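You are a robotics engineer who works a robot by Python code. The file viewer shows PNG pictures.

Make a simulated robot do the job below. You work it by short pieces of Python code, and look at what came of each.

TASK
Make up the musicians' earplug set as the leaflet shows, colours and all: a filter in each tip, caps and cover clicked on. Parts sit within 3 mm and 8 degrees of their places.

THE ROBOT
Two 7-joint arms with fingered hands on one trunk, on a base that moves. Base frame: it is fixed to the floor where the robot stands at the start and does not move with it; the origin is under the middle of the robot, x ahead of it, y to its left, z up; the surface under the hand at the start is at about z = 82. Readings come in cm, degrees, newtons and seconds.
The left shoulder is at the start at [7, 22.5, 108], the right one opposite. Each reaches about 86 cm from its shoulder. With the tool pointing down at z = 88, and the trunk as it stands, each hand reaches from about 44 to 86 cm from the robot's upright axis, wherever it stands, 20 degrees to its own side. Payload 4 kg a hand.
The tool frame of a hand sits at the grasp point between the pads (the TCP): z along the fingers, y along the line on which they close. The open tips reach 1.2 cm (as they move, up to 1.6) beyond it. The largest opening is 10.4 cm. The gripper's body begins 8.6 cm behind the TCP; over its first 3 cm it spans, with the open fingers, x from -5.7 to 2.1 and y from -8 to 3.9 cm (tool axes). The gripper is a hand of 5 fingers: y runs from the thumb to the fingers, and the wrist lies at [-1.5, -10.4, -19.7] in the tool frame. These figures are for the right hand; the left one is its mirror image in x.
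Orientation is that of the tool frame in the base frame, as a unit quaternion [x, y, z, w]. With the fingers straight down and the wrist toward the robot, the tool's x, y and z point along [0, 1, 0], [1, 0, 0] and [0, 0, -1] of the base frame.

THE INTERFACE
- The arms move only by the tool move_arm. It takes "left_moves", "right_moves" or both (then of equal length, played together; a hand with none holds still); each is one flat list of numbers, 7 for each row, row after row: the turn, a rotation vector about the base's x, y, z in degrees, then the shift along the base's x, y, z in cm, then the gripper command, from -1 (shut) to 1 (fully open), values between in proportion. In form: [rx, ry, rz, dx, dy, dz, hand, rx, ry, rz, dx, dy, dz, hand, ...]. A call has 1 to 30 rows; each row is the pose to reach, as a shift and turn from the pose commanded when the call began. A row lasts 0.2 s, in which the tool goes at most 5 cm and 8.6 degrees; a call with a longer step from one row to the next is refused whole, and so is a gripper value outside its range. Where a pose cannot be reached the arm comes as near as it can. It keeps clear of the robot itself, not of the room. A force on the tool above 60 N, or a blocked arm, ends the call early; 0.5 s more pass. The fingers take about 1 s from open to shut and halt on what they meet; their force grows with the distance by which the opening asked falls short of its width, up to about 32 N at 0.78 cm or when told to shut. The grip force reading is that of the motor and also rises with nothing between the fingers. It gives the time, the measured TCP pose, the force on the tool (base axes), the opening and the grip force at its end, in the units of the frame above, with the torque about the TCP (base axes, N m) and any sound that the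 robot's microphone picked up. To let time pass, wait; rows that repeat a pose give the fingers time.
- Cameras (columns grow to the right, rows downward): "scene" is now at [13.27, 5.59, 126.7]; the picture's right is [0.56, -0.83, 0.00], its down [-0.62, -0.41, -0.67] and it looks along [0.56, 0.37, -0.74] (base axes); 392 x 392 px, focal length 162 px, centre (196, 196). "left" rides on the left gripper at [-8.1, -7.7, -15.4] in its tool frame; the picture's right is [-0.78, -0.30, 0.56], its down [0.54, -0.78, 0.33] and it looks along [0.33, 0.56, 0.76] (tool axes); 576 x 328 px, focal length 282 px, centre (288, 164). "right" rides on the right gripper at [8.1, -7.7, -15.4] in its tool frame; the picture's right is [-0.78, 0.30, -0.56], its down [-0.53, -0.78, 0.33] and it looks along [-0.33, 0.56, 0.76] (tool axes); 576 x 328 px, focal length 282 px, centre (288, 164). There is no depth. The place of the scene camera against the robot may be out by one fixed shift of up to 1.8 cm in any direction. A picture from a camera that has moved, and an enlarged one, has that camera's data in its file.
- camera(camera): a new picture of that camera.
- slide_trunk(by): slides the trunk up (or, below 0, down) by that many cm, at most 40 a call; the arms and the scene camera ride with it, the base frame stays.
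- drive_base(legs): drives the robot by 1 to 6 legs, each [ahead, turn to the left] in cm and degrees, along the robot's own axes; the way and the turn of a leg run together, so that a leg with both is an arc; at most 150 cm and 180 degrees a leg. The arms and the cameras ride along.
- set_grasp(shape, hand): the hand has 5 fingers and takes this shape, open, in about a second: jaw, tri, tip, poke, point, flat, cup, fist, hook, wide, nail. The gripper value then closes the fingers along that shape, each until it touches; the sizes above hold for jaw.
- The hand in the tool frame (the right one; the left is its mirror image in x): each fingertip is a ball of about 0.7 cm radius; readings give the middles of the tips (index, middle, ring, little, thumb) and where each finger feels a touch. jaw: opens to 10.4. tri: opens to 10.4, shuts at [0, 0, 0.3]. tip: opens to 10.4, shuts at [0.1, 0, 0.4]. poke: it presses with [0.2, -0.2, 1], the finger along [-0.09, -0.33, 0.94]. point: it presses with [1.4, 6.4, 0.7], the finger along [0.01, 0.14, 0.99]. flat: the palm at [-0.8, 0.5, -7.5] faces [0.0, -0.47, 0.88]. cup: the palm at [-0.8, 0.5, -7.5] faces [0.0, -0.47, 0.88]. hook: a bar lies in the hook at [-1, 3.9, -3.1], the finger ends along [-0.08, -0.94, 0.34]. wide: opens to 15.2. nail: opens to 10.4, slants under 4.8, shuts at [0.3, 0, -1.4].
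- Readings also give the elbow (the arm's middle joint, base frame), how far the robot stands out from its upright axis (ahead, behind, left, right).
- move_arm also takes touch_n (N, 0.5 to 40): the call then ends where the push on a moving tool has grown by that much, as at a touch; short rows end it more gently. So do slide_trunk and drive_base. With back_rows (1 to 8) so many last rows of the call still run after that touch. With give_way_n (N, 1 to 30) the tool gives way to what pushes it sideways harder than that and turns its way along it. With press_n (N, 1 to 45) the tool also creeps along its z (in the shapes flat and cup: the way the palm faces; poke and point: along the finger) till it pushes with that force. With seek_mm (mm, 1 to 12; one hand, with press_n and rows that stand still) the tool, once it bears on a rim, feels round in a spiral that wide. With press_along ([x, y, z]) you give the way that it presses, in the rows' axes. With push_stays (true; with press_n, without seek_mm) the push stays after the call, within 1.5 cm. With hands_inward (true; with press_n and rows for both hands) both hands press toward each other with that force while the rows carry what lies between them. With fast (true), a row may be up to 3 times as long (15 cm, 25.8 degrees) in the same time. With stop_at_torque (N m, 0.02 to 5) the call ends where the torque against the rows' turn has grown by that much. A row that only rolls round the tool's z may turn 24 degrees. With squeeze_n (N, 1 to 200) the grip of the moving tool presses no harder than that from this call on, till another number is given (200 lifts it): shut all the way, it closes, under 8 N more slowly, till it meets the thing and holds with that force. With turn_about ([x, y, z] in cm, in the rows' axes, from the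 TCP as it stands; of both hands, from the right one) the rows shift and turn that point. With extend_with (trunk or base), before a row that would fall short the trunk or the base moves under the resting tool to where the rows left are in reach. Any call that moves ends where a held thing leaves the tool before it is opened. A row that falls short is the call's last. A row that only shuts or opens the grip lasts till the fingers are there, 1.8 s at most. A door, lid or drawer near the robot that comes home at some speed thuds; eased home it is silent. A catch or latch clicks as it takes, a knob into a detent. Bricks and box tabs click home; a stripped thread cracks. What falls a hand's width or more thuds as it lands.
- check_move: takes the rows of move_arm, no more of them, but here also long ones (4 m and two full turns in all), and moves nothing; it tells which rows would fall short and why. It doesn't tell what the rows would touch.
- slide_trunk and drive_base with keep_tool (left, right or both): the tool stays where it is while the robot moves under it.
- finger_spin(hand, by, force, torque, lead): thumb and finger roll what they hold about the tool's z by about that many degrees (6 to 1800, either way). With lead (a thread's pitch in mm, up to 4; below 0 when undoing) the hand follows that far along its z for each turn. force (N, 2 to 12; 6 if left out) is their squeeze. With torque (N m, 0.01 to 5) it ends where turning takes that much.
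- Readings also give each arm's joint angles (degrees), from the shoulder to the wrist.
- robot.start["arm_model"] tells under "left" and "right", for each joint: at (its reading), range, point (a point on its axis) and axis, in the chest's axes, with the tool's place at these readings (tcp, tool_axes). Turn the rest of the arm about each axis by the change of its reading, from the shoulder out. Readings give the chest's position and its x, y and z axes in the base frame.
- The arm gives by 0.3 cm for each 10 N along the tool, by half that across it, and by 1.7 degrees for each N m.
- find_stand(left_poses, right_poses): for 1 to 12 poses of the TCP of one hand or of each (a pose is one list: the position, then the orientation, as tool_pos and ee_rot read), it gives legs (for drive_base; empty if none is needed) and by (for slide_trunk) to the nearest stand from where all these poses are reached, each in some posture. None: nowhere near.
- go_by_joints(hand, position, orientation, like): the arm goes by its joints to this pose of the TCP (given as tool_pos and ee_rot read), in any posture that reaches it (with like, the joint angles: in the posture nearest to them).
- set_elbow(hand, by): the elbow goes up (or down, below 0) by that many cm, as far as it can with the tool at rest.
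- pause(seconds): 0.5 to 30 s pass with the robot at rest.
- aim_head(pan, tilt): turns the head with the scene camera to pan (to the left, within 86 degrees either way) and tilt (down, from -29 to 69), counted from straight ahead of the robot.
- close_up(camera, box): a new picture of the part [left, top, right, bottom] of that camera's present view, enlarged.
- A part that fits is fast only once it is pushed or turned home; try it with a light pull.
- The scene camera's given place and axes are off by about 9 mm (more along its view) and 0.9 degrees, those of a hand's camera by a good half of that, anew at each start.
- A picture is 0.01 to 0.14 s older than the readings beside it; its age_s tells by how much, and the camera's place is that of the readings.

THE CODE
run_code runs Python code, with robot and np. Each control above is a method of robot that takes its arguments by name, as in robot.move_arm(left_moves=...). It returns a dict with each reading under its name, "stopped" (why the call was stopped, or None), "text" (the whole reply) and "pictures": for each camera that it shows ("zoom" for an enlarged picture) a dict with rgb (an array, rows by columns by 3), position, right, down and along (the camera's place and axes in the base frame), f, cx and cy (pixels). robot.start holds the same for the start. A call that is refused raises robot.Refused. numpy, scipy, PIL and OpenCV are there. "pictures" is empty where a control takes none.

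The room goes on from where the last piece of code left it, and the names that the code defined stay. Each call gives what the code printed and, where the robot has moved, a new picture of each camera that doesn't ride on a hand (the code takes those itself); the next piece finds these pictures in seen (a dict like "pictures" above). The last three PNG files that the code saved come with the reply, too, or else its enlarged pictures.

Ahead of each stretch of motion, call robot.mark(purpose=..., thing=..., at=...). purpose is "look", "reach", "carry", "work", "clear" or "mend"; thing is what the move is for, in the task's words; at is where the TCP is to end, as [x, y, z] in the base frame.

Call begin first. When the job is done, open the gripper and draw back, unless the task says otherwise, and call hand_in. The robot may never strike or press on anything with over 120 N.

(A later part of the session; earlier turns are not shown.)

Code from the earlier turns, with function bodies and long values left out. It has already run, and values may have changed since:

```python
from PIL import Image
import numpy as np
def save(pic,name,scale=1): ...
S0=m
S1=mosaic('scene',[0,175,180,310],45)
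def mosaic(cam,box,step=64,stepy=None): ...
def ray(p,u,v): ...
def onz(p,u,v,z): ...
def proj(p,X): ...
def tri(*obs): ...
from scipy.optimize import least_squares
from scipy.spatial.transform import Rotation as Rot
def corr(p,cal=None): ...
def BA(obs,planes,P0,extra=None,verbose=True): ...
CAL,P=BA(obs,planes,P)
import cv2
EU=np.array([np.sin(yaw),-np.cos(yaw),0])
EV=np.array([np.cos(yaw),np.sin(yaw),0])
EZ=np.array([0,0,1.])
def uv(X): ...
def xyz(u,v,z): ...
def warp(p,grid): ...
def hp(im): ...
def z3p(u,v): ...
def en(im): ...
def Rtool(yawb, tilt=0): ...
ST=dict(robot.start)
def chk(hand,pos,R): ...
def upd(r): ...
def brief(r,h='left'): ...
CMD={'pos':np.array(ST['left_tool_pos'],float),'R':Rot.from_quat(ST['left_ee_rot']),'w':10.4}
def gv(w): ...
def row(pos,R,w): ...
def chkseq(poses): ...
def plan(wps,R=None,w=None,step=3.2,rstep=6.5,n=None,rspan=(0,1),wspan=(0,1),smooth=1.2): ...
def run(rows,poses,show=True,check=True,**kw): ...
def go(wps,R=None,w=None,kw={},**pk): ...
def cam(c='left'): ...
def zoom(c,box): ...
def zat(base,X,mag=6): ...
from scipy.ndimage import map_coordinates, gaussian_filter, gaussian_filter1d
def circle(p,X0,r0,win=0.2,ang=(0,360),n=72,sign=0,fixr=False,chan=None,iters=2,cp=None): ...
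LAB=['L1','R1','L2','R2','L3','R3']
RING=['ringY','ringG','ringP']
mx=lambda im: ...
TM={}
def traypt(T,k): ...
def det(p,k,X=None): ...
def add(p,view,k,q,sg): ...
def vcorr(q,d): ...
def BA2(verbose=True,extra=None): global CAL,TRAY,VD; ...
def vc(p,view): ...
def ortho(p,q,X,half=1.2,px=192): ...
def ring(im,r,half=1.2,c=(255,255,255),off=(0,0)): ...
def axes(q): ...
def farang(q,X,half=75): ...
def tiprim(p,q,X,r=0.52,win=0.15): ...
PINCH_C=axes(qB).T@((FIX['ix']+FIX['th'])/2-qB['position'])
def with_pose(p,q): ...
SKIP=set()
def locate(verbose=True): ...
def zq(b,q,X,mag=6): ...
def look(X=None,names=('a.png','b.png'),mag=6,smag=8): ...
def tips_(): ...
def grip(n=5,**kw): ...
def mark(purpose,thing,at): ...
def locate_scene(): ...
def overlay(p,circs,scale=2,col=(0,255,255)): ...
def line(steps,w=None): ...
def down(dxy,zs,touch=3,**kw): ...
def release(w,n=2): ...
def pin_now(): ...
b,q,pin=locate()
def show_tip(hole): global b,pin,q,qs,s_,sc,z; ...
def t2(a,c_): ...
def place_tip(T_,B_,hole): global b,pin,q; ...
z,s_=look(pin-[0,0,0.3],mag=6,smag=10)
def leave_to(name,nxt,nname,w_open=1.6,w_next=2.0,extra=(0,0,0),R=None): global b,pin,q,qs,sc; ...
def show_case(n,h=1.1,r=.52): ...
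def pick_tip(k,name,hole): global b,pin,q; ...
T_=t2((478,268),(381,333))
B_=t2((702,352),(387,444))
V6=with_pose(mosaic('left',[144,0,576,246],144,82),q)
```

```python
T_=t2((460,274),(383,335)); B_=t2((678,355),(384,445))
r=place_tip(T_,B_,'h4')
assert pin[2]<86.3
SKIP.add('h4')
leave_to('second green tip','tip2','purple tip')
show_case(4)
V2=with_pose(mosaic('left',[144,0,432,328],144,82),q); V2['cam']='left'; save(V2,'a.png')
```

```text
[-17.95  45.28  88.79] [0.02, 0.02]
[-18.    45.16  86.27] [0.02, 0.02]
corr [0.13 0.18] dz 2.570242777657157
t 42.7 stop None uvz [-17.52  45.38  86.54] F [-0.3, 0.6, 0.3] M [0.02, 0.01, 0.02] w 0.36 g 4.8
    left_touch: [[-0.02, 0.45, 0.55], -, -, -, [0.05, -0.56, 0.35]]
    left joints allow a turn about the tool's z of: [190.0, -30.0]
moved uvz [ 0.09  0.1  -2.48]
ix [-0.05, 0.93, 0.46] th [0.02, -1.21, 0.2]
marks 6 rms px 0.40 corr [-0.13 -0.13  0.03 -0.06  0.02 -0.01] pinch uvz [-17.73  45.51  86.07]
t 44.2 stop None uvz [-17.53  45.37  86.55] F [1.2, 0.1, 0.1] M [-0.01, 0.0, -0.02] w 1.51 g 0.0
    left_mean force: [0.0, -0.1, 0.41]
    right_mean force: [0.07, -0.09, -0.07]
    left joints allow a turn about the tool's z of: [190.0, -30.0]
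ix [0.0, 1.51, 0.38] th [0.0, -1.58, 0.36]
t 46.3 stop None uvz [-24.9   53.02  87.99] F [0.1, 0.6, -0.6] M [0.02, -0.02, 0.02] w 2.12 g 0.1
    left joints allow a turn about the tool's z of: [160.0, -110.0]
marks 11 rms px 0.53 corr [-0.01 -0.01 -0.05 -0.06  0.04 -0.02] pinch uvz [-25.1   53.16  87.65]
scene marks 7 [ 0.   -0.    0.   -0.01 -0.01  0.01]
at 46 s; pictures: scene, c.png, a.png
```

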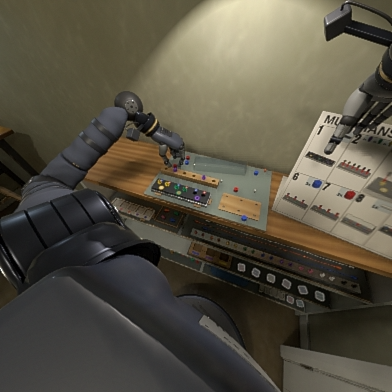

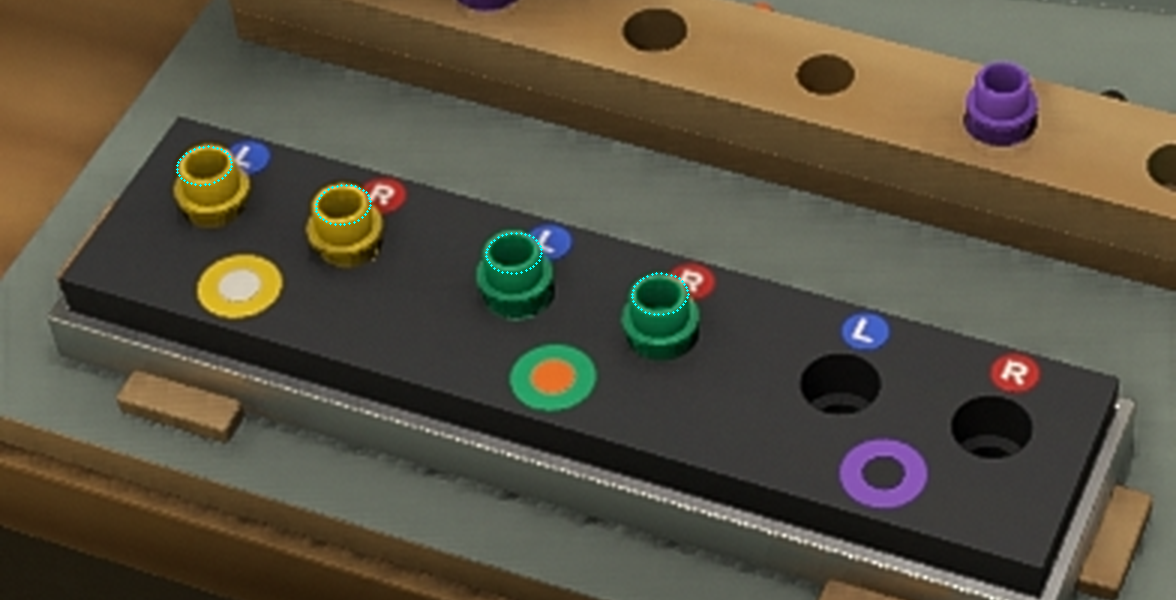

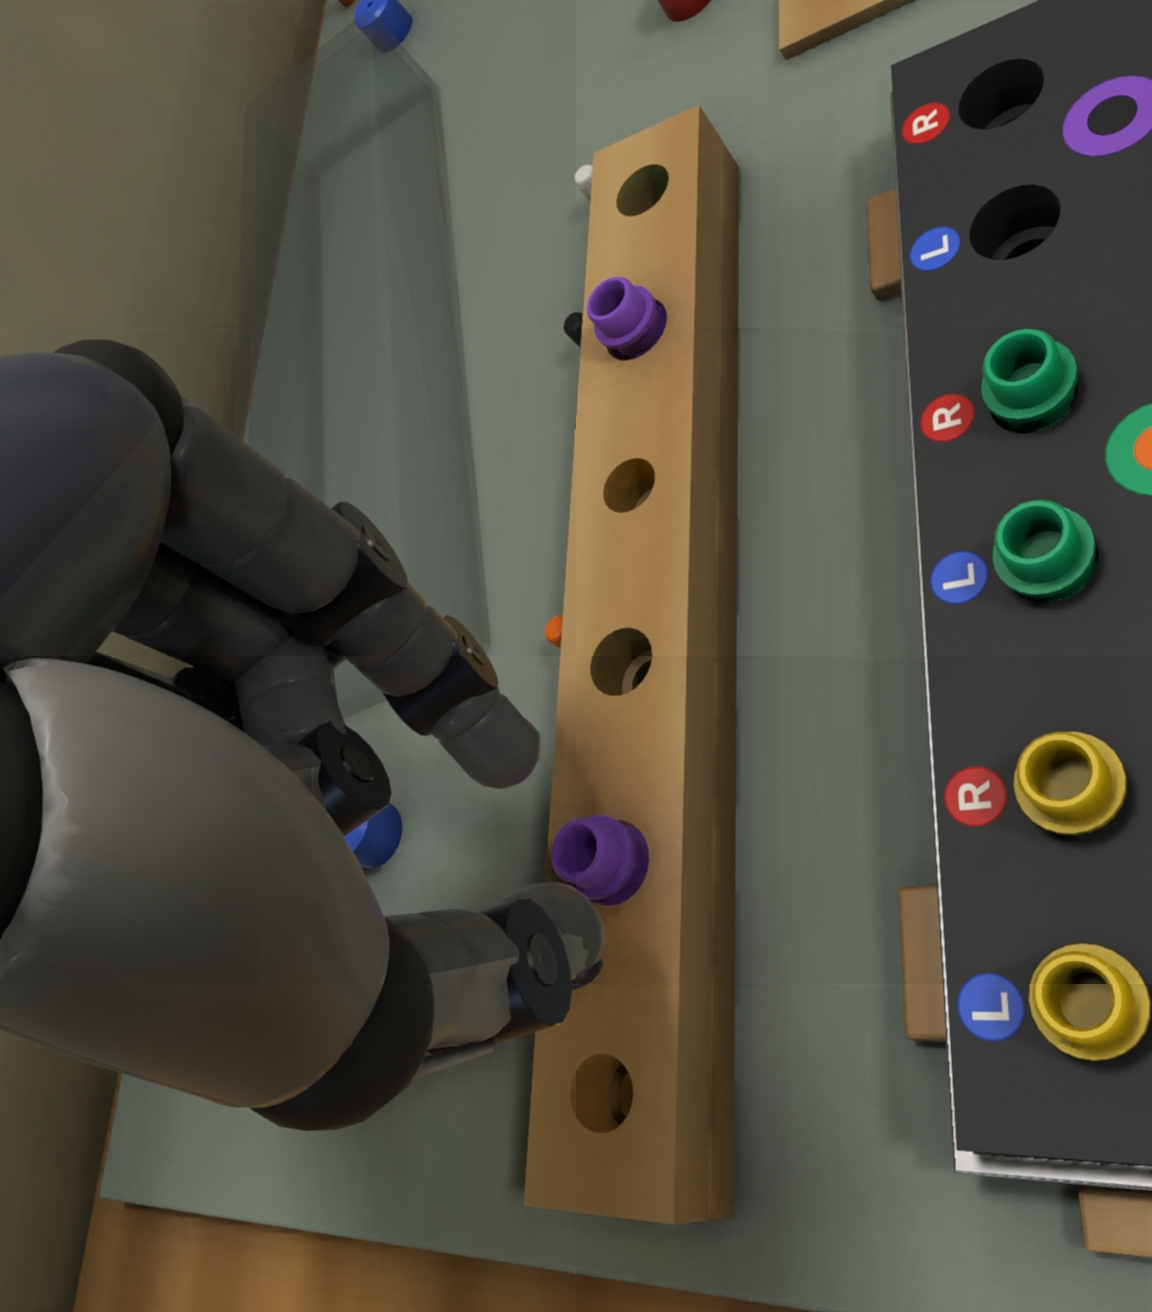

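```python
def pick_tip(k,name,hole):
    global b,q,pin
    tgt=np.array([*P[k][:2],86.03])+0.03*EV+0.03*EU
    go([CMD['pos']+tgt-pin],step=2)
    r=grip(5)
    assert r['left_fingertips'][0][1]-r['left_fingertips'][4][1]>1.8
    b,q,pin=locate(); print('target',uv(tgt))
    d=P[hole]-(pin+xyz(-0.05,-0.1,0)); d[2]=0
    mark('carry',name,CMD['pos']+d); c=CMD['pos'].copy()
    go([c+[0,0,3.4],c+d*0.6+[0,0,3.6],c+d+[0,0,2.6]],step=2.5,smooth=0.8); tips_()
    show_tip(hole)
pick_tip('tip2','purple tip','h5')
```

```text
t 47.2 stop None uvz [-25.03  53.08  86.3 ] F [0.3, -0.1, 0.1] M [0.03, 0.02, -0.03] w 2.12 g 0.1
    left joints allow a turn about the tool's z of: [160.0, -110.0]
t 48.8 stop None uvz [-24.86  53.07  86.36] F [-0.3, -0.8, 0.3] M [-0.04, -0.01, -0.02] w 0.7 g 4.7
    left_mean force: [-0.17, -0.18, 0.34]
    left_touch: [[-0.18, 0.47, 0.42], -, -, -, [0.05, -0.47, 0.44]]
    right_mean force: [-0.06, -0.04, -0.17]
    left joints allow a turn about the tool's z of: [160.0, -110.0]
ix [-0.09, 0.98, 0.43] th [-0.02, -1.07, 0.33]
marks 11 rms px 0.59 corr [-0.14  0.14 -0.08 -0.05  0.06  0.14] pinch uvz [-25.02  53.14  86.04]
target [-25.05  53.14  86.03]
t 51.2 stop None uvz [-14.13  45.35  88.81] F [-0.7, 0.2, 0.0] M [-0.01, -0.02, -0.02] w 0.69 g 4.8
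    left_touch: [[-0.04, 0.43, 0.43], -, -, -, [-0.02, -0.52, 0.4]]
    left joints allow a turn about the tool's z of: [190.0, -20.0]
ix [-0.09, 0.98, 0.43] th [-0.02, -1.07, 0.33]
marks 6 rms px 0.22 corr [-0.01  0.11  0.01  0.01 -0.01  0.1 ] pinch uvz [-14.19  45.45  88.5 ]
scene marks 6 [ 0.   -0.    0.   -0.01 -0.01  0.  ]
hole [-14.24  45.41  85.15]
at 51 s; pictures: scene, a.png, b.png
```

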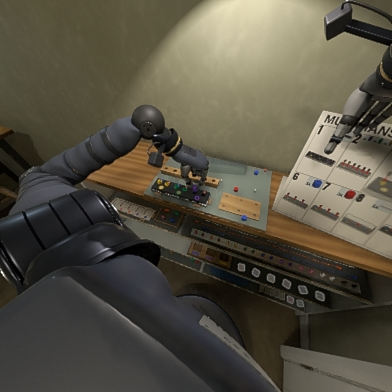

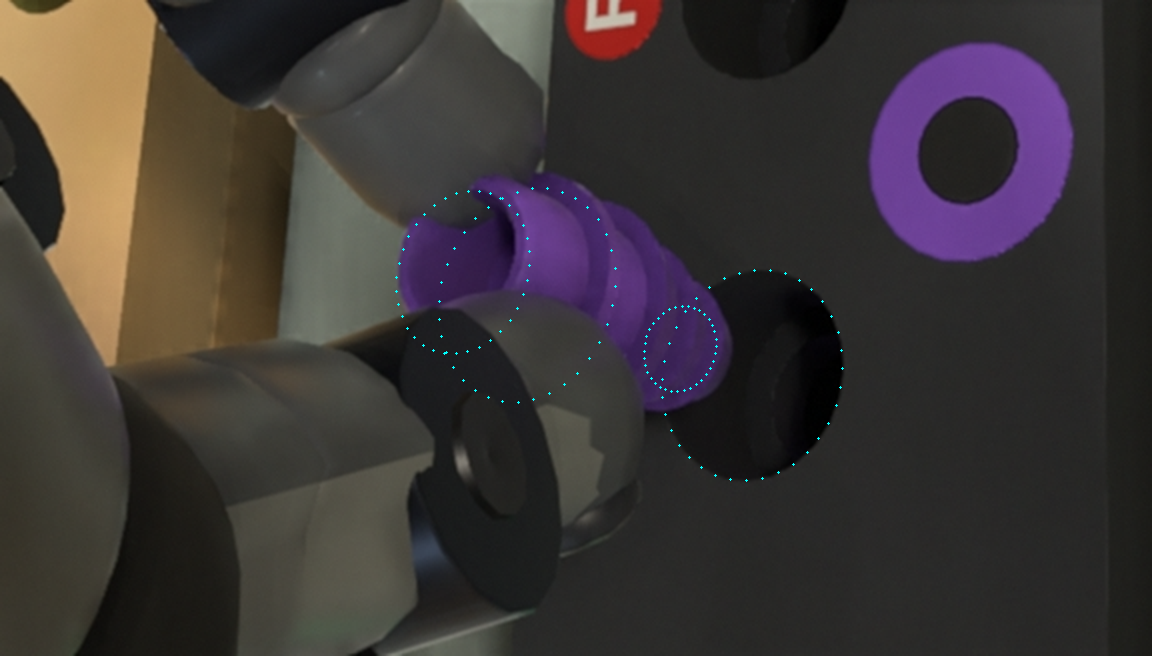

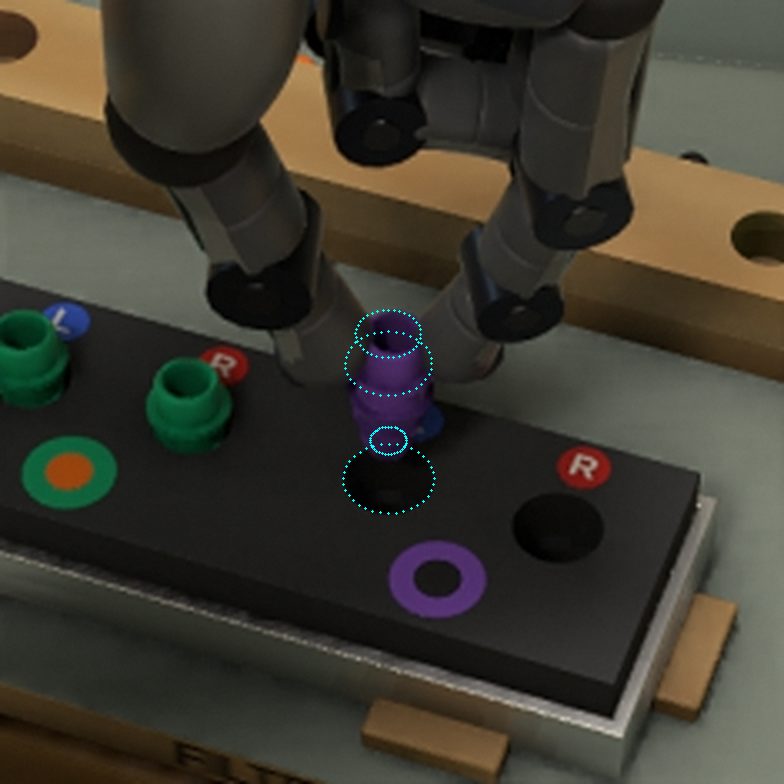

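```python
T_=t2((461,256),(394,333)); B_=t2((678,345),(390,438))
r=place_tip(T_,B_,'h5')
assert pin[2]<86.3
SKIP.add('h5')
leave_to('purple tip','tip5','second purple tip')
show_case(5)
V5=with_pose(mosaic('left',[144,82,432,246],144,82),q); V5['cam']='left'; save(V5,'a.png')
```

```text
[-14.15  45.41  88.77] [0.01, 0.01]
[-14.22  45.41  86.19] [0.01, 0.01]
corr [-0.06  0.01] dz 2.4804744226337476
t 52.9 stop None uvz [-14.12  45.44  86.45] F [0.0, -0.2, -0.1] M [0.01, 0.0, 0.0] w 0.69 g 5.3
    left_touch: [[-0.05, 0.48, 0.36], -, -, -, [0.03, -0.54, 0.42]]
    left joints allow a turn about the tool's z of: [190.0, -20.0]
moved uvz [ 0.01  0.09 -2.36]
ix [-0.09, 0.98, 0.43] th [-0.02, -1.07, 0.33]
marks 4 rms px 0.37 corr [-0.15 -0.05 -0.03 -0.03  0.05 -0.03] pinch uvz [-14.24  45.49  86.1 ]
t 54.2 stop None uvz [-14.11  45.44  86.47] F [0.3, -0.1, -0.7] M [0.0, -0.03, -0.01] w 1.45 g 0.1
    left_mean force: [-0.09, -0.19, 0.37]
    right_mean force: [-0.08, 0.18, -0.03]
    left joints allow a turn about the tool's z of: [190.0, -20.0]
ix [-0.09, 1.5, 0.37] th [0.0, -1.63, 0.37]
t 55.9 stop None uvz [-13.58  52.92  87.91] F [-0.2, 0.0, 0.5] M [0.03, 0.01, 0.03] w 1.76 g 0.0
    left joints allow a turn about the tool's z of: [180.0, -160.0]
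marks 5 rms px 0.38 corr [ 0.09  0.03  0.02  0.01 -0.04  0.  ] pinch uvz [-13.69  53.03  87.56]
scene marks 5 [-0.   -0.    0.   -0.01 -0.01  0.01]
at 56 s; pictures: scene, c.png, a.png
```

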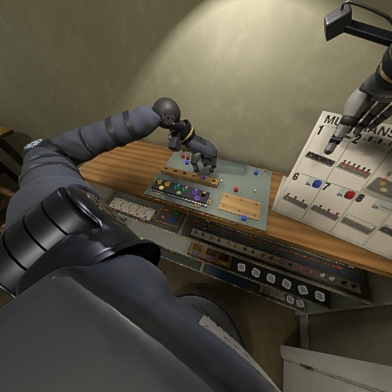

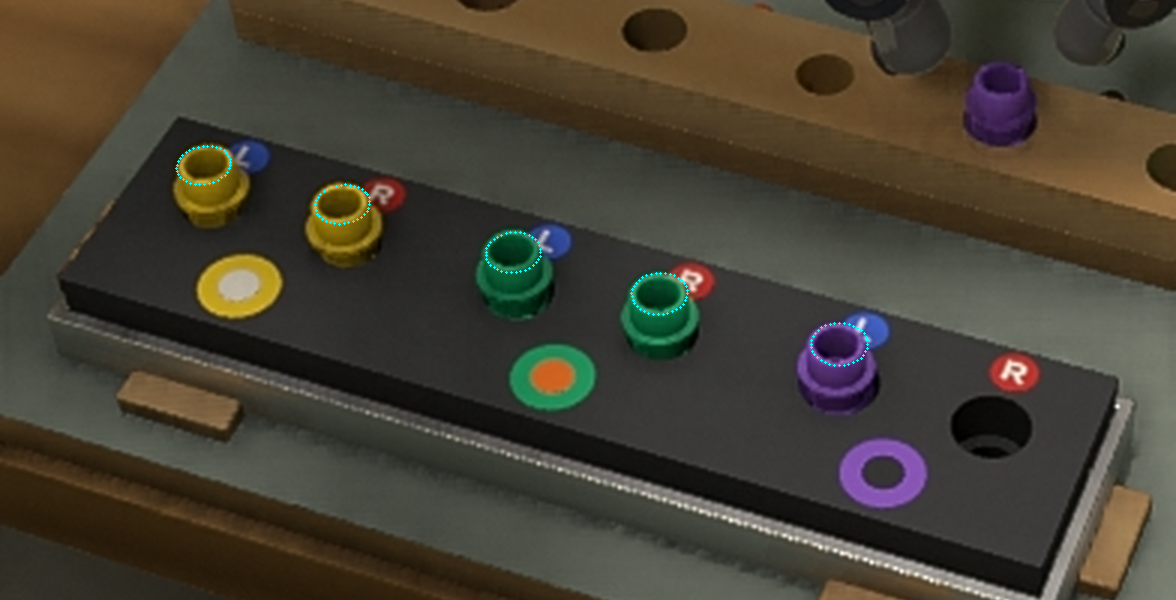

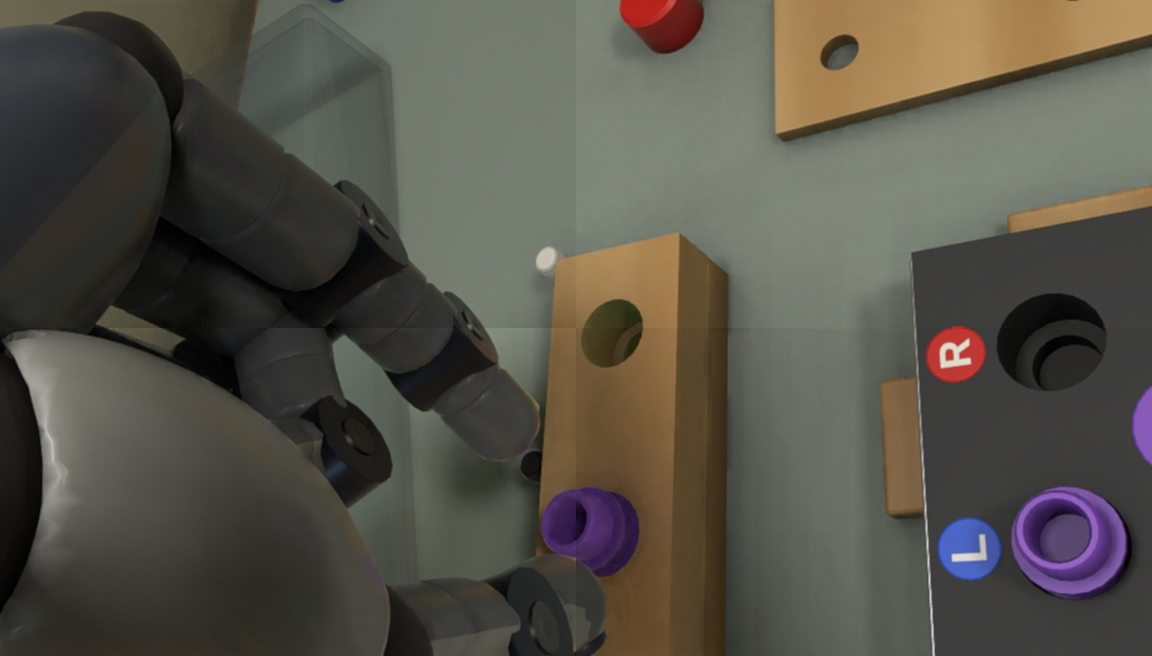

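```python
pick_tip('tip5','second purple tip','h6')
print(ST['left_joint angles'])
```

```text
t 56.8 stop None uvz [-13.55  53.06  86.4 ] F [0.4, 0.2, 0.1] M [0.01, -0.01, 0.01] w 1.76 g 0.0
    left joints allow a turn about the tool's z of: [180.0, -90.0]
t 57.9 stop None uvz [-13.52  53.05  86.42] F [1.2, -0.7, 0.4] M [-0.03, -0.01, 0.01] w 0.74 g 4.9
    left_mean force: [0.64, -0.29, 0.47]
    left_touch: [[-0.12, 0.42, 0.62], -, -, -, [-0.12, -0.61, 0.3]]
    right_mean force: [-0.28, 0.18, 0.06]
    left joints allow a turn about the tool's z of: [180.0, -90.0]
ix [-0.07, 0.9, 0.36] th [-0.14, -1.16, 0.29]
marks 5 rms px 0.43 corr [-0.05  0.04 -0.11  0.02  0.04 -0.02] pinch uvz [-13.65  53.18  86.04]
target [-13.63  53.13  86.03]
t 60.0 stop None uvz [-11.02  45.45  89.13] F [0.4, -0.2, 0.6] M [-0.04, -0.01, 0.01] w 0.59 g 4.8
    left_touch: [[-0.14, 0.42, 0.52], -, -, -, [-0.03, -0.71, 0.47]]
    left joints allow a turn about the tool's z of: [200.0, -20.0]
ix [-0.07, 0.9, 0.36] th [-0.14, -1.16, 0.29]
marks 3 rms px 0.14 corr [ 0.06  0.07  0.01  0.02 -0.03  0.02] pinch uvz [-11.15  45.51  88.69]
scene marks 4 [ 0.   -0.   -0.   -0.01 -0.01  0.01]
hole [-11.24  45.42  85.15]
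[-2.8, 77.8, 10.5, 136.1, 86.3, -67.1, 0.8]
at 60 s; pictures: scene, a.png, b.png
```

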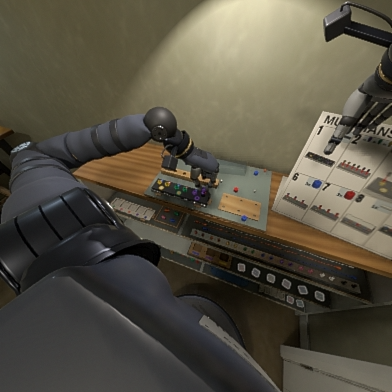

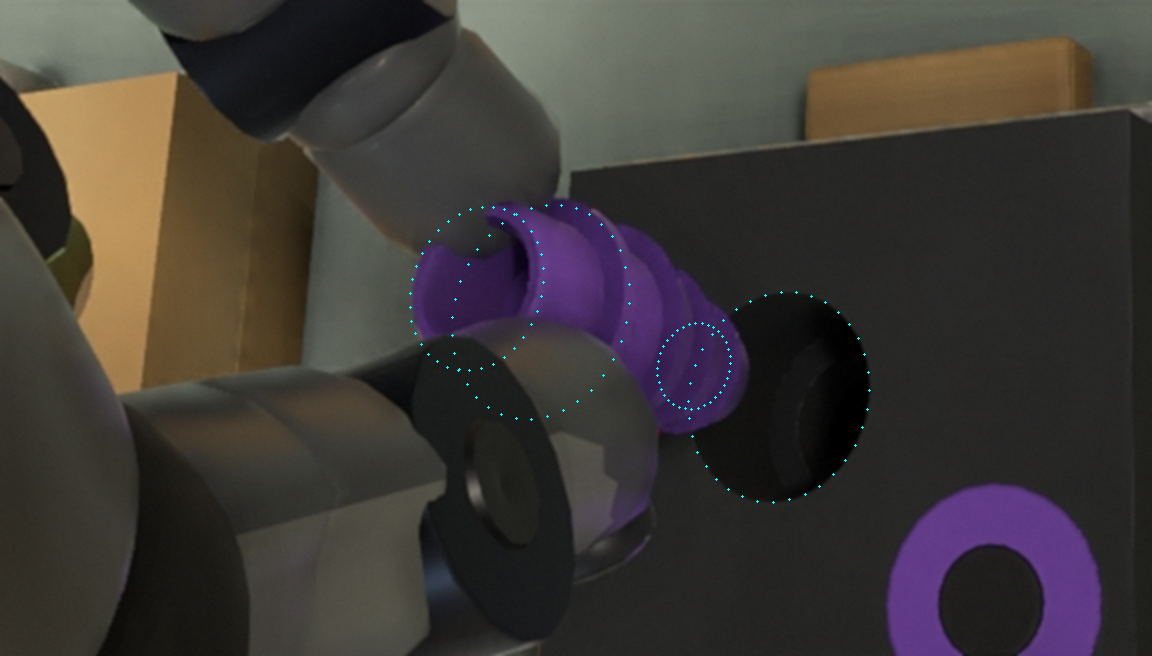

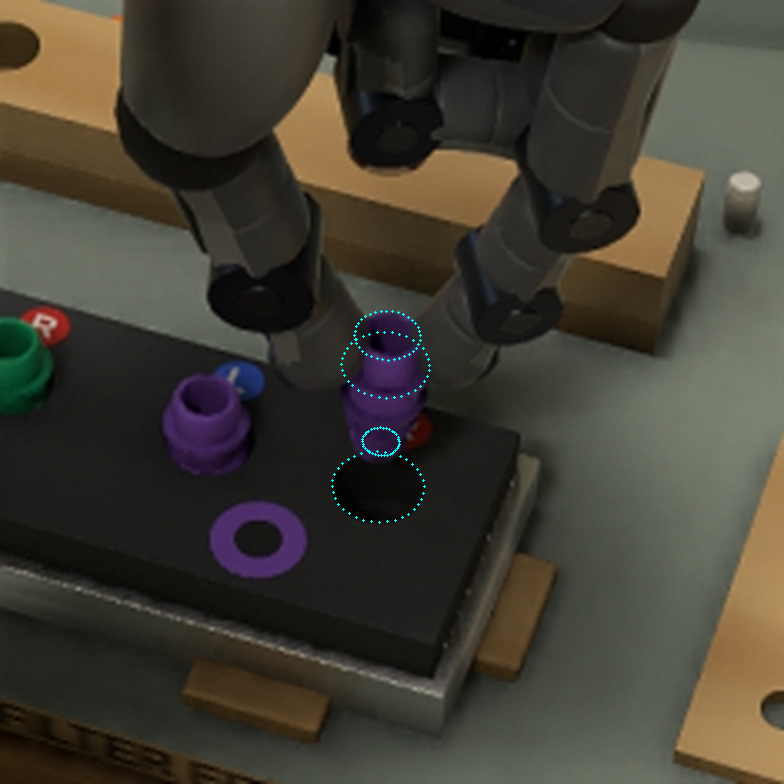

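```python
T_=t2((476,281),(391,336)); B_=t2((693,368),(381,441))
r=place_tip(T_,B_,'h6')
assert pin[2]<86.3
SKIP.add('h6')
def pinv(R):  # pinch point from the TCP, base axes
    return R.apply([0,0,0.37])
OFF=CMD['pos']+pinv(CMD['R'])-pin; print(uv(OFF))
def tcp_for(X,R): return np.array(X)+OFF-pinv(R)
def Rp(yb,t=0,lv=-3): return Rtool(yb,t)*Rot.from_rotvec([np.radians(lv),0,0])
mark('clear','second purple tip',CMD['pos']+[0,0,2.5]); release(1.6)
RF=Rp(-65)
t=tcp_for([*P['fW2'][:2],83.93],RF); mark('reach','white filter',t); c=CMD['pos'].copy()
go([c+[0,0,2.6],t+[0,0,4.2],t+[0,0,2.0]],w=1.3,R=RF,step=3,smooth=0.9,wspan=(0.3,0.7),rspan=(0.2,0.9))
tips_()
sc,qs=locate_scene(); show_case(6)
b=cam(); save(b,'a.png',2)
```

```text
[-11.19  45.43  88.89] [0.0, 0.0]
[-11.25  45.43  86.3 ] [0.01, 0.01]
corr [-0.03 -0.02] dz 2.6652759901589462
t 61.6 stop None uvz [-11.04  45.39  86.37] F [0.0, -0.5, 2.2] M [-0.01, 0.0, -0.01] w 0.59 g 5.6
    left_touch: [[-0.1, 0.41, 0.54], -, -, -, [0.01, -0.61, 0.41]]
    left joints allow a turn about the tool's z of: [200.0, -20.0]
moved uvz [-0.02 -0.06 -2.76]
ix [-0.07, 0.9, 0.36] th [-0.14, -1.16, 0.29]
marks 2 rms px 0.22 corr [ 0.06  0.13 -0.02  0.03 -0.    0.03] pinch uvz [-11.15  45.55  85.98]
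[ 0.18 -0.25 -0.04]
t 63.1 stop None uvz [-11.05  45.39  86.32] F [0.4, -0.5, -0.2] M [0.01, -0.03, -0.01] w 1.56 g 0.2
    left_mean force: [-0.11, 0.0, 0.51]
    right_mean force: [-0.07, 0.11, -0.14]
    left joints allow a turn about the tool's z of: [200.0, -20.0]
ix [-0.11, 1.6, 0.37] th [0.02, -1.62, 0.31]
t 66.1 stop None uvz [ 4.95 54.76 86.29] F [1.0, -0.4, -0.1] M [-0.02, 0.01, -0.02] w 1.11 g 0.1
    left joints allow a turn about the tool's z of: [160.0, -100.0]
ix [-0.08, 1.31, 0.38] th [0.0, -1.32, 0.34]
scene marks 3 [ 0.   -0.   -0.   -0.01 -0.   -0.  ]
at 66 s; pictures: scene, c.png, a.png
```

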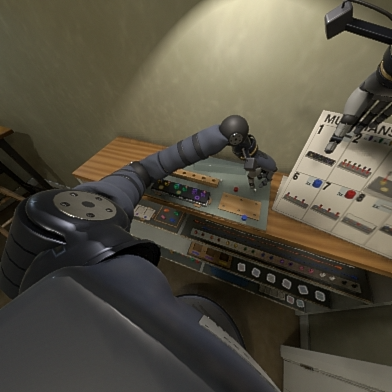

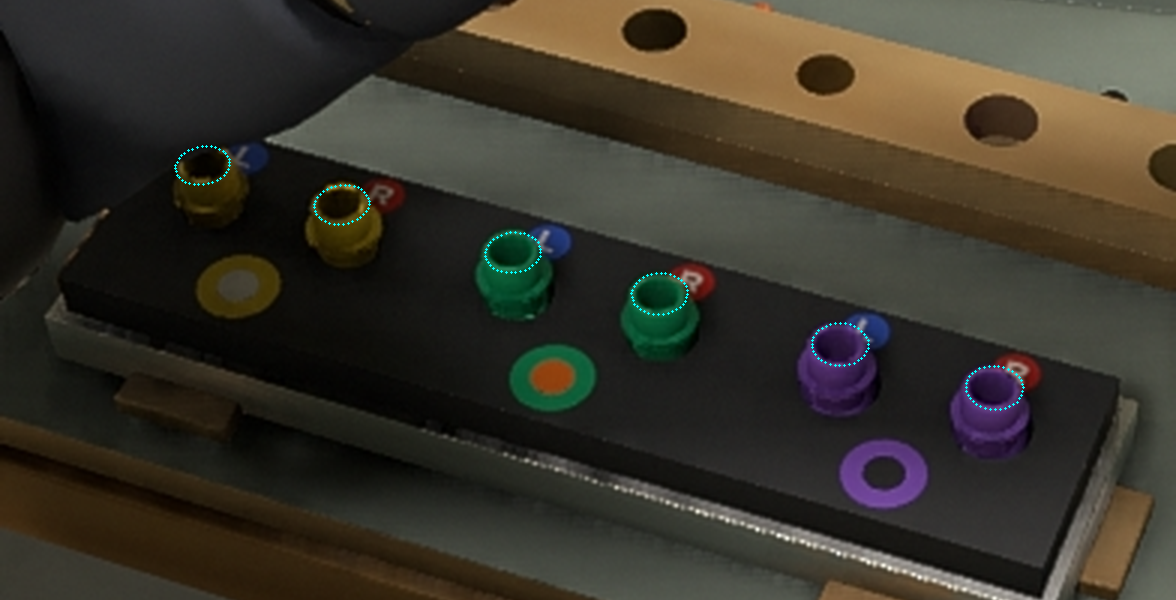

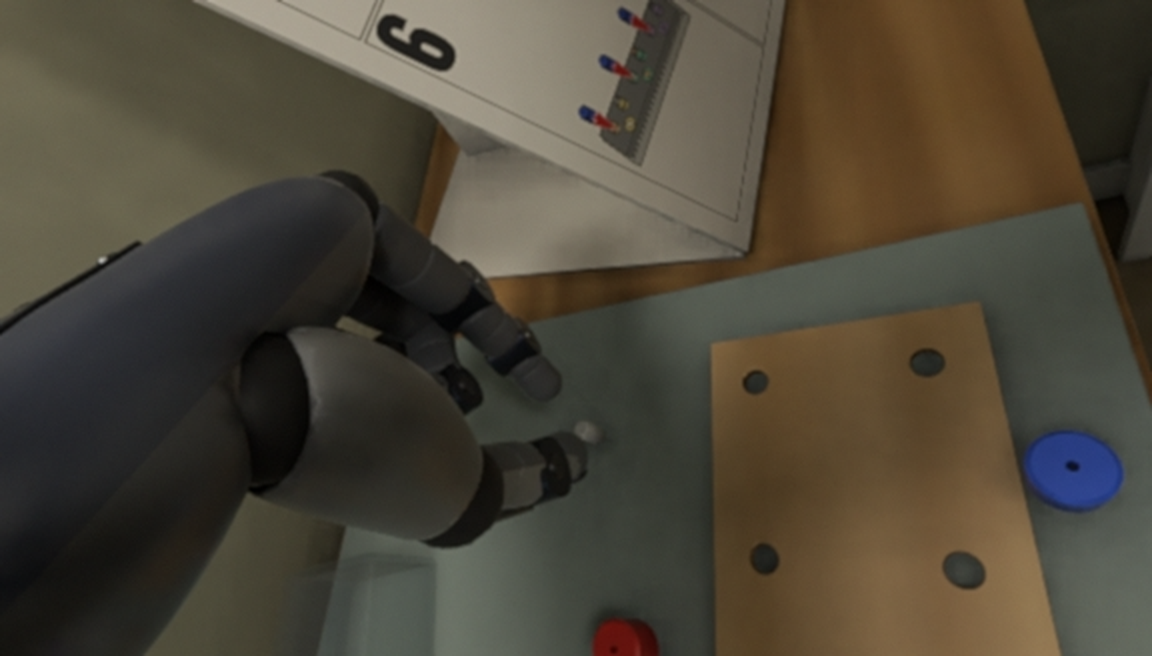

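```python
def fixed(p): return p   # pictures that already carry a refined pose
bh0={'b1':(-3.86,49.16),'b2':(1.14,49.2),'b3':(6.13,49.21),'b4':(-3.86,44.15),'b5':(1.14,44.2),'b6':(6.14,44.2)}
for k,(u,v) in bh0.items():
    ob=[];rs=[]
    for p_,q_ in ((V6,V6),(S0,vc(S0,'S0')),(S1,vc(S1,'S1'))):
        X,r_,e,f_=circle(p_,xyz(u,v,83.39),0.38,win=0.3,sign=1,chan=lambda im:im[...,0],iters=3,cp=q_); ob.append((q_,*proj(q_,X))); rs.append((round(float(r_),3),round(f_,2)))
    X,e=tri(*ob); print(k,uv(X),e,rs); P[k]=X
for i in range(6):
    k='r%d'%(i+1); ob=[];rs=[]; X0=xyz(-28.8+3.8*i,53.1,85.16)
    zs_=zq(sc,qs,X0)
    for p_ in ([V2] if i in(0,2,3,5) else [])+([V5] if i==5 else [])+([zs_] if i>1 else []):
        X,r_,e,f_=circle(p_,X0,[.6,.75,.68,.6,.75,.68][i],win=0.3,sign=1,chan=lambda im:im[...,0],iters=3,cp=p_); rs.append((uv(X)[:2].round(2).tolist(),round(float(r_),3),round(f_,2)))
    print(k,rs)
```

```text
b1 [-3.84 49.14 83.42] [0.01, 0.01, 0.01] [(0.402, 1.0), (0.4, 1.0), (0.401, 0.96)]
b2 [ 1.16 49.14 83.42] [0.01, 0.02, 0.01] [(0.402, 1.0), (0.399, 0.97), (0.4, 0.99)]
b3 [ 6.16 49.15 83.43] [0.01, 0.02, 0.01] [(0.399, 1.0), (0.4, 0.93), (0.399, 0.92)]
b4 [-3.84 44.35 83.72] [0.15, 0.06, 0.09] [(0.291, 0.49), (0.399, 1.0), (0.401, 1.0)]
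b5 [ 1.13 44.29 83.78] [0.16, 0.06, 0.1] [(0.376, 0.44), (0.399, 1.0), (0.4, 0.99)]
b6 [ 6.22 44.34 83.34] [0.02, 0.29, 0.27] [(0.344, 0.44), (0.398, 0.99), (0.276, 0.62)]
r1 [([-28.86, 53.1], 0.606, 0.96)]
r2 []
r3 [([-21.26, 53.11], 0.678, 1.0), ([-21.24, 53.08], 0.657, 0.78)]
r4 [([-17.45, 53.12], 0.603, 1.0), ([-17.44, 53.08], 0.592, 0.88)]
r5 [([-13.64, 53.08], 0.747, 0.81)]
r6 [([-9.85, 53.13], 0.673, 1.0), ([-9.85, 53.14], 0.681, 1.0), ([-9.84, 53.09], 0.672, 0.85)]
at 66 s; pictures: 592_zoom.png, 593_zoom.png, 594_zoom.png
```

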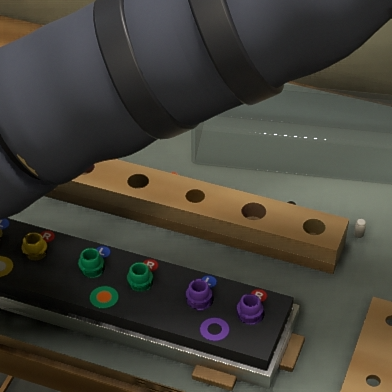

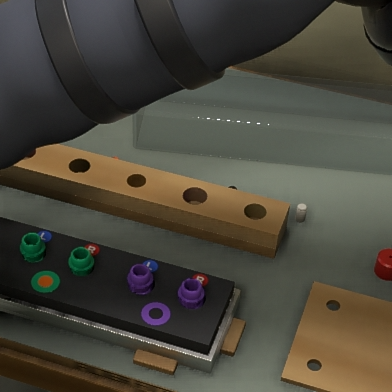

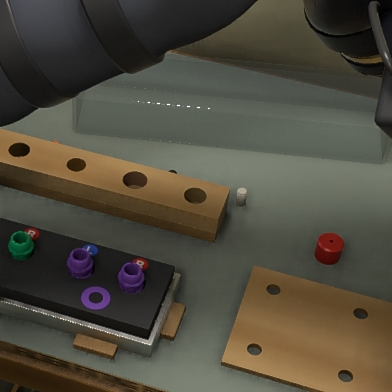

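```python
for k,u in (('b4',-3.84),('b5',1.16),('b6',6.16)):
    ob=[];rs=[]
    for p_,q_ in ((V6,V6),(S0,vc(S0,'S0')),(S1,vc(S1,'S1'))):
        X,r_,e,f_=circle(p_,xyz(u,44.55,83.42),0.4,win=0.25,sign=1,chan=lambda im:im[...,0],iters=3,cp=q_); ob.append((q_,*proj(q_,X))); rs.append((round(float(r_),3),round(f_,2)))
    X,e=tri(*ob); print(k,uv(X),e,rs); P[k]=X
LM={k:(TM[k][2],-1,mx) for k in LAB+RING}
red=lambda im:im[...,0]
for i in range(6):
    P['r%d'%(i+1)]=xyz(-28.855+3.802*i,53.10+0.005*i,85.15); LM['r%d'%(i+1)]=([.603,.752,.677,.603,.752,.677][i],1,red); LM['b%d'%(i+1)]=(0.4,1,red)
def det(p,k,X=None):
    r0,sg,ch=LM[k]
    X,r_,e,f_=circle(p,P[k] if X is None else X,r0,win=0.35,sign=sg,chan=ch,iters=3)
    if f_<0.62 or abs(r_-r0)>0.03 or np.linalg.norm(X-P[k])>0.45: return None
    return proj(corr(p),X)
def locate(verbose=True):
    b=cam(); q0=corr(b); ob=[]
    for k in LM:
        if k in SKIP: continue
        u,v=proj(q0,P[k])
        if not(10<u<566 and 8<v<320) or (P[k]-q0['position'])@q0['along']<3: continue
        z=zat(b,P[k]); d=det(z,k)
        if d is not None: ob.append((k,(d-[z['cx'],z['cy']])/z['f']))
    n=dict(q0,f=1,cx=0,cy=0)
    if ob:
        Xs=np.array([P[k] for k,_ in ob]); U=np.array([d for _,d in ob])
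        f=lambda x:np.r_[((proj(vcorr(n,x),Xs)-U)*1695/0.9).ravel(),x[:3]/0.09,x[3:]/0.08]
        s=least_squares(f,np.zeros(6),loss='soft_l1',f_scale=2); x=s.x; rms=np.sqrt(np.mean(f(x)[:-6]**2))*0.9
    else: x=np.zeros(6); rms=0
    q=vcorr(q0,x); pin=q['position']+axes(q)@PINCH_C
    if verbose: print('marks',[k for k,_ in ob],'rms px %.2f'%rms,'corr',x,'pinch uvz',uv(pin))
    return b,q,pin
def locate_scene():
    b=cam('scene'); q0=corr(b); ob=[]
    zz=[zat(b,xyz(-19,48,85),6),zat(b,xyz(-2,48,84),6)]
    for k in LM:
        if k in SKIP: continue
        z=zz[1] if uv(P[k])[0]>-10 else zz[0]; d=det(z,k)
        if d is not None: ob.append((k,(d-[z['cx'],z['cy']])/z['f']))
    n=dict(q0,f=1,cx=0,cy=0); x=np.zeros(6)
    if ob:
        Xs=np.array([P[k] for k,_ in ob]); U=np.array([d for _,d in ob])
        f=lambda x:np.r_[((proj(vcorr(n,x),Xs)-U)*969/0.4).ravel(),x[:3]/0.04,x[3:]/0.06]
        x=least_squares(f,np.zeros(6),loss='soft_l1',f_scale=2).x
    print('scene marks',len(ob),x)
    return b,vcorr(q0,x)
b,q,pin=locate(); sc,qs=locate_scene()
def bright(p,g=1.0):
    o=dict(p); im=p['rgb'].astype(float); o['rgb']=np.clip(255*(im/np.percentile(im,99.7))**0.8*g,0,255).astype(np.uint8); return o
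def balls(im,p,scale=2,col=(255,255,0)):
    R=Rot.from_quat(ST['left_ee_rot']); f=ST['left_fingertips']; hw=(f[0][1]-f[4][1])/2
    for sg,r_ in ((1,.68),(-1,.73)):
        X=pin+R.apply([0,sg*hw,0]); d=X-p['position']; d/=np.linalg.norm(d); e1=np.cross(d,EZ);e1/=np.linalg.norm(e1);e2=np.cross(d,e1)
        th=np.linspace(0,2*np.pi,36,endpoint=False)
        for u,v in proj(p,X+r_*(np.cos(th)[:,None]*e1+np.sin(th)[:,None]*e2))*scale: cv2.circle(im,(int(u),int(v)),1,col,-1)
    return im
def show(cs,X=None,mag=6,smag=12,ball=True):
    global z,s_
    X=pin-[0,0,0.7] if X is None else X
    z=zq(b,q,X,mag); s_=zq(sc,qs,X,smag)
    for p_,n in ((z,'a.png'),(s_,'b.png')):
        im=overlay(bright(p_),cs)
        if ball: im=balls(im,p_)
        Image.fromarray(im).save(n)
def fil(X): return [(np.array(X),0.25),(np.array(X)-[0,0,0.08],0.3),(np.array(X)-[0,0,1.17],0.3)]
show(fil(P['fW2']),pin-[0,0,1.2]); print(uv(P['fW2']))
```

```text
b4 [-3.84 44.64 83.42] [0.0, 0.01, 0.01] [(0.402, 1.0), (0.399, 1.0), (0.401, 0.99)]
b5 [ 1.16 44.65 83.42] [0.0, 0.01, 0.01] [(0.401, 1.0), (0.399, 0.99), (0.4, 0.97)]
b6 [ 6.17 44.65 83.41] [0.01, 0.02, 0.01] [(0.399, 1.0), (0.397, 0.99), (0.401, 1.0)]
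marks ['b2', 'b3', 'b5', 'b6'] rms px 0.23 corr [ 0.08 -0.02 -0.05 -0.01 -0.01 -0.01] pinch uvz [ 4.87 54.94 85.91]
scene marks 13 [-0.01 -0.01  0.01 -0.01 -0.02  0.02]
[ 4.89 54.91 84.18]
at 66 s; pictures: a.png, b.png
```

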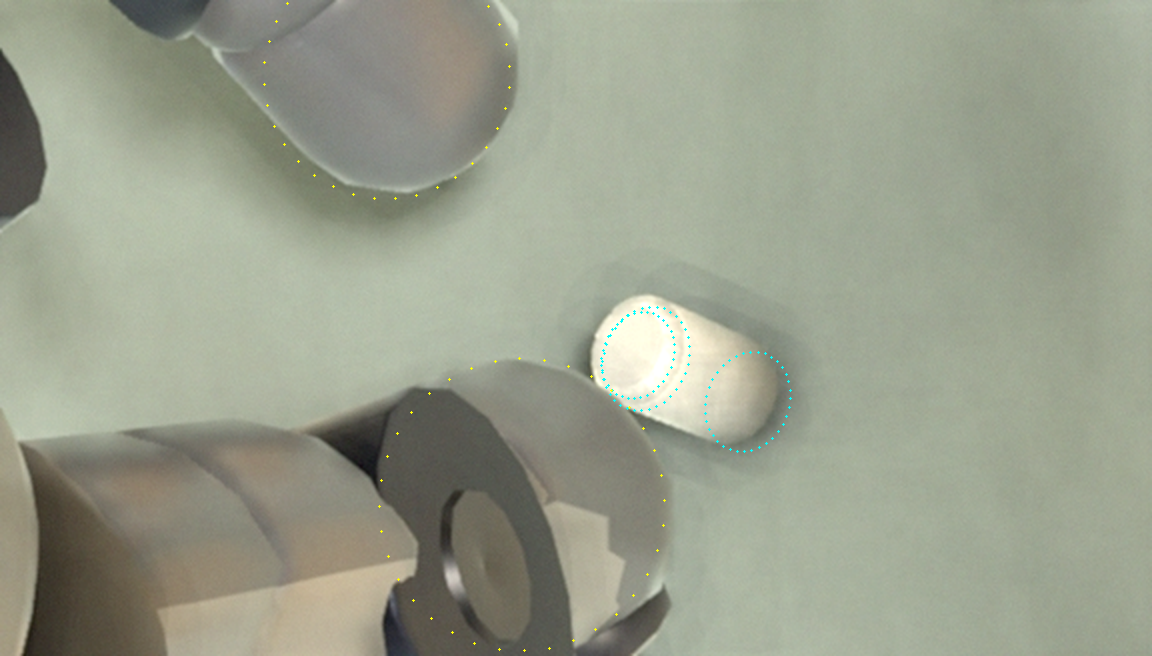

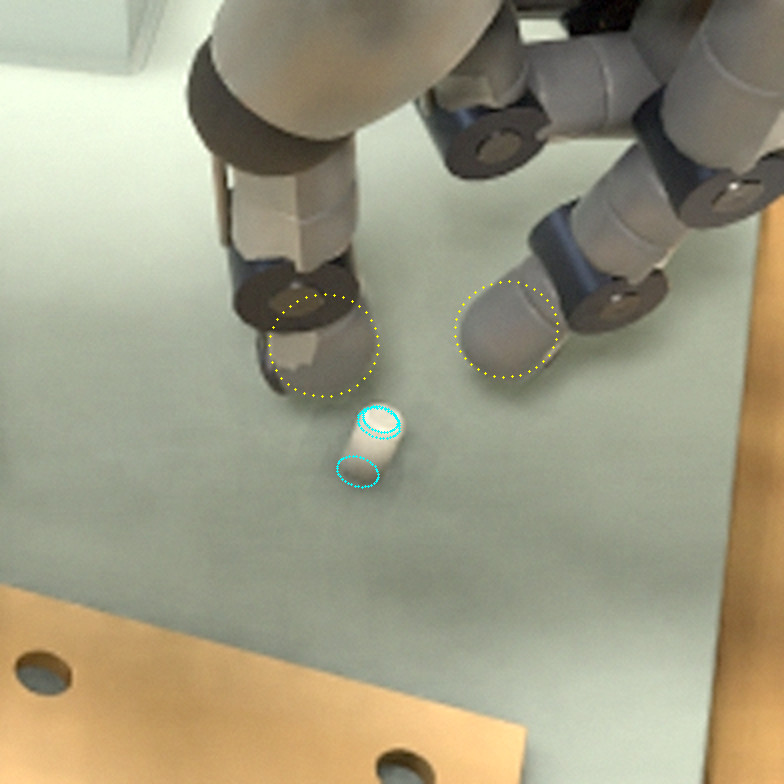

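```python
from scipy.spatial import ConvexHull
def rev_pts(x,prof,n=48):
    ax=np.array([0,0,1.])+x[3]*EU+x[4]*EV; ax/=np.linalg.norm(ax); e1=np.cross(EV,ax);e1/=np.linalg.norm(e1);e2=np.cross(ax,e1)
    th=np.linspace(0,2*np.pi,n,endpoint=False); C=np.cos(th)[:,None]*e1+np.sin(th)[:,None]*e2
    return np.vstack([x[:3]-dz*ax+(r+x[5])*C for dz,r in prof]),ax
def fit_rev(views,X0,prof,sig=(1,1,0.02,0.001,0.001,0.001),tilt=(0,0),wins=(0.16,0.1,0.06,0.05),mask=None,draw=True,minstr=4,verbose=True):
    x0=np.r_[X0,tilt,0.]; x=x0.copy(); sig=np.array(sig,float)
    ims=[gaussian_filter(np.log(p['rgb'].astype(np.float32)+12)*60,(0.8,0.8,0)) for p in views]
    for win in wins:
        data=[]
        for vi,(p,im) in enumerate(zip(views,ims)):
            W,_=rev_pts(x,prof); U=proj(p,W); h=ConvexHull(U).vertices; sc_=p['f']/((x[:3]-p['position'])@p['along'])
            i0=h;i1=np.roll(h,-1); Ls=np.linalg.norm(U[i1]-U[i0],axis=1); cs=np.r_[0,np.cumsum(Ls)]
            t=np.linspace(0,cs[-1],70,endpoint=False); j=np.searchsorted(cs,t,side='right')-1; fr=(t-cs[j])/Ls[j]
            a,c=i0[j],i1[j]; Q=U[a]*(1-fr[:,None])+U[c]*fr[:,None]; T=(U[c]-U[a])/Ls[j][:,None]; N=np.stack([T[:,1],-T[:,0]],1)
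            ss=np.linspace(-win,win,41)*sc_; G=Q[:,None]+N[:,None]*ss[None,:,None]-0.5
            V=np.stack([map_coordinates(im[...,k],[G[...,1],G[...,0]],order=1,mode='nearest') for k in range(3)],-1)
            g=np.linalg.norm(np.gradient(gaussian_filter1d(V,1,axis=1),axis=1),axis=2)/(ss[1]-ss[0]); i=g[:,1:-1].argmax(1)+1; st=g[np.arange(70),i]
            ok=(st>minstr*0.25)&(i>1)&(i<39)
            if mask: ok&=mask(vi,p,Q)
            data.append((p,a[ok],c[ok],fr[ok],N[ok],(Q+N*ss[i][:,None])[ok],sc_))
        def f(y):
            W,_=rev_pts(y,prof); out=[]
            for p,a,c,fr,N,E,sc_ in data:
                U=proj(p,W); out.append((((U[a]*(1-fr[:,None])+U[c]*fr[:,None])-E)*N).sum(1)/sc_/(0.012 if sc_>50 else 0.025))
            return np.r_[np.concatenate(out),3*(y-x0)/sig]
        def lossf(zz):
            r=np.empty((3,len(zz))); r[0]=np.log1p(zz); r[1]=1/(1+zz); r[2]=-1/(1+zz)**2
            r[0,-6:]=zz[-6:]; r[1,-6:]=1; r[2,-6:]=0; return r
        x=least_squares(f,x,loss=lossf,f_scale=max(1.0,win/0.05),x_scale=np.minimum(sig,0.05)).x
    e=f(x)[:-6]; _,ax=rev_pts(x,prof); bot=x[:3]-prof[-1][0]*ax
    if verbose: print('top',uv(x[:3]),'bottom',uv(bot),'tilt deg',np.degrees(x[3:5]),'dr %.3f'%x[5],'inliers',int((np.abs(e)<2).sum()),'of',len(e))
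    if draw:
        for (p,a,c,fr,N,E,sc_),n in zip(data,('a.png','b.png')):
            im=overlay(bright(p),[]); U=proj(p,rev_pts(x,prof)[0]); cv2.polylines(im,[np.round(U[ConvexHull(U).vertices]*2*8).astype(np.int32)],True,(0,255,255),1,cv2.LINE_AA,3)
            for u,v in E*2: cv2.circle(im,(int(u),int(v)),1,(255,0,255),-1)
            Image.fromarray(im).save(n)
    return x[:3].copy(),bot,x
FIL=[(0,0.24),(0.1,0.335),(1.15,0.335),(1.25,0.24)]
T_,B_,x=fit_rev([z,s_],P['fW2'],FIL,sig=(1,1,1,.001,.001,1))
```

```text
top [ 4.94 54.97 84.2 ] bottom [ 4.94 54.97 82.95] tilt deg [-0. -0.] dr -0.015 inliers 126 of 140
at 66 s; pictures: a.png, b.png
```

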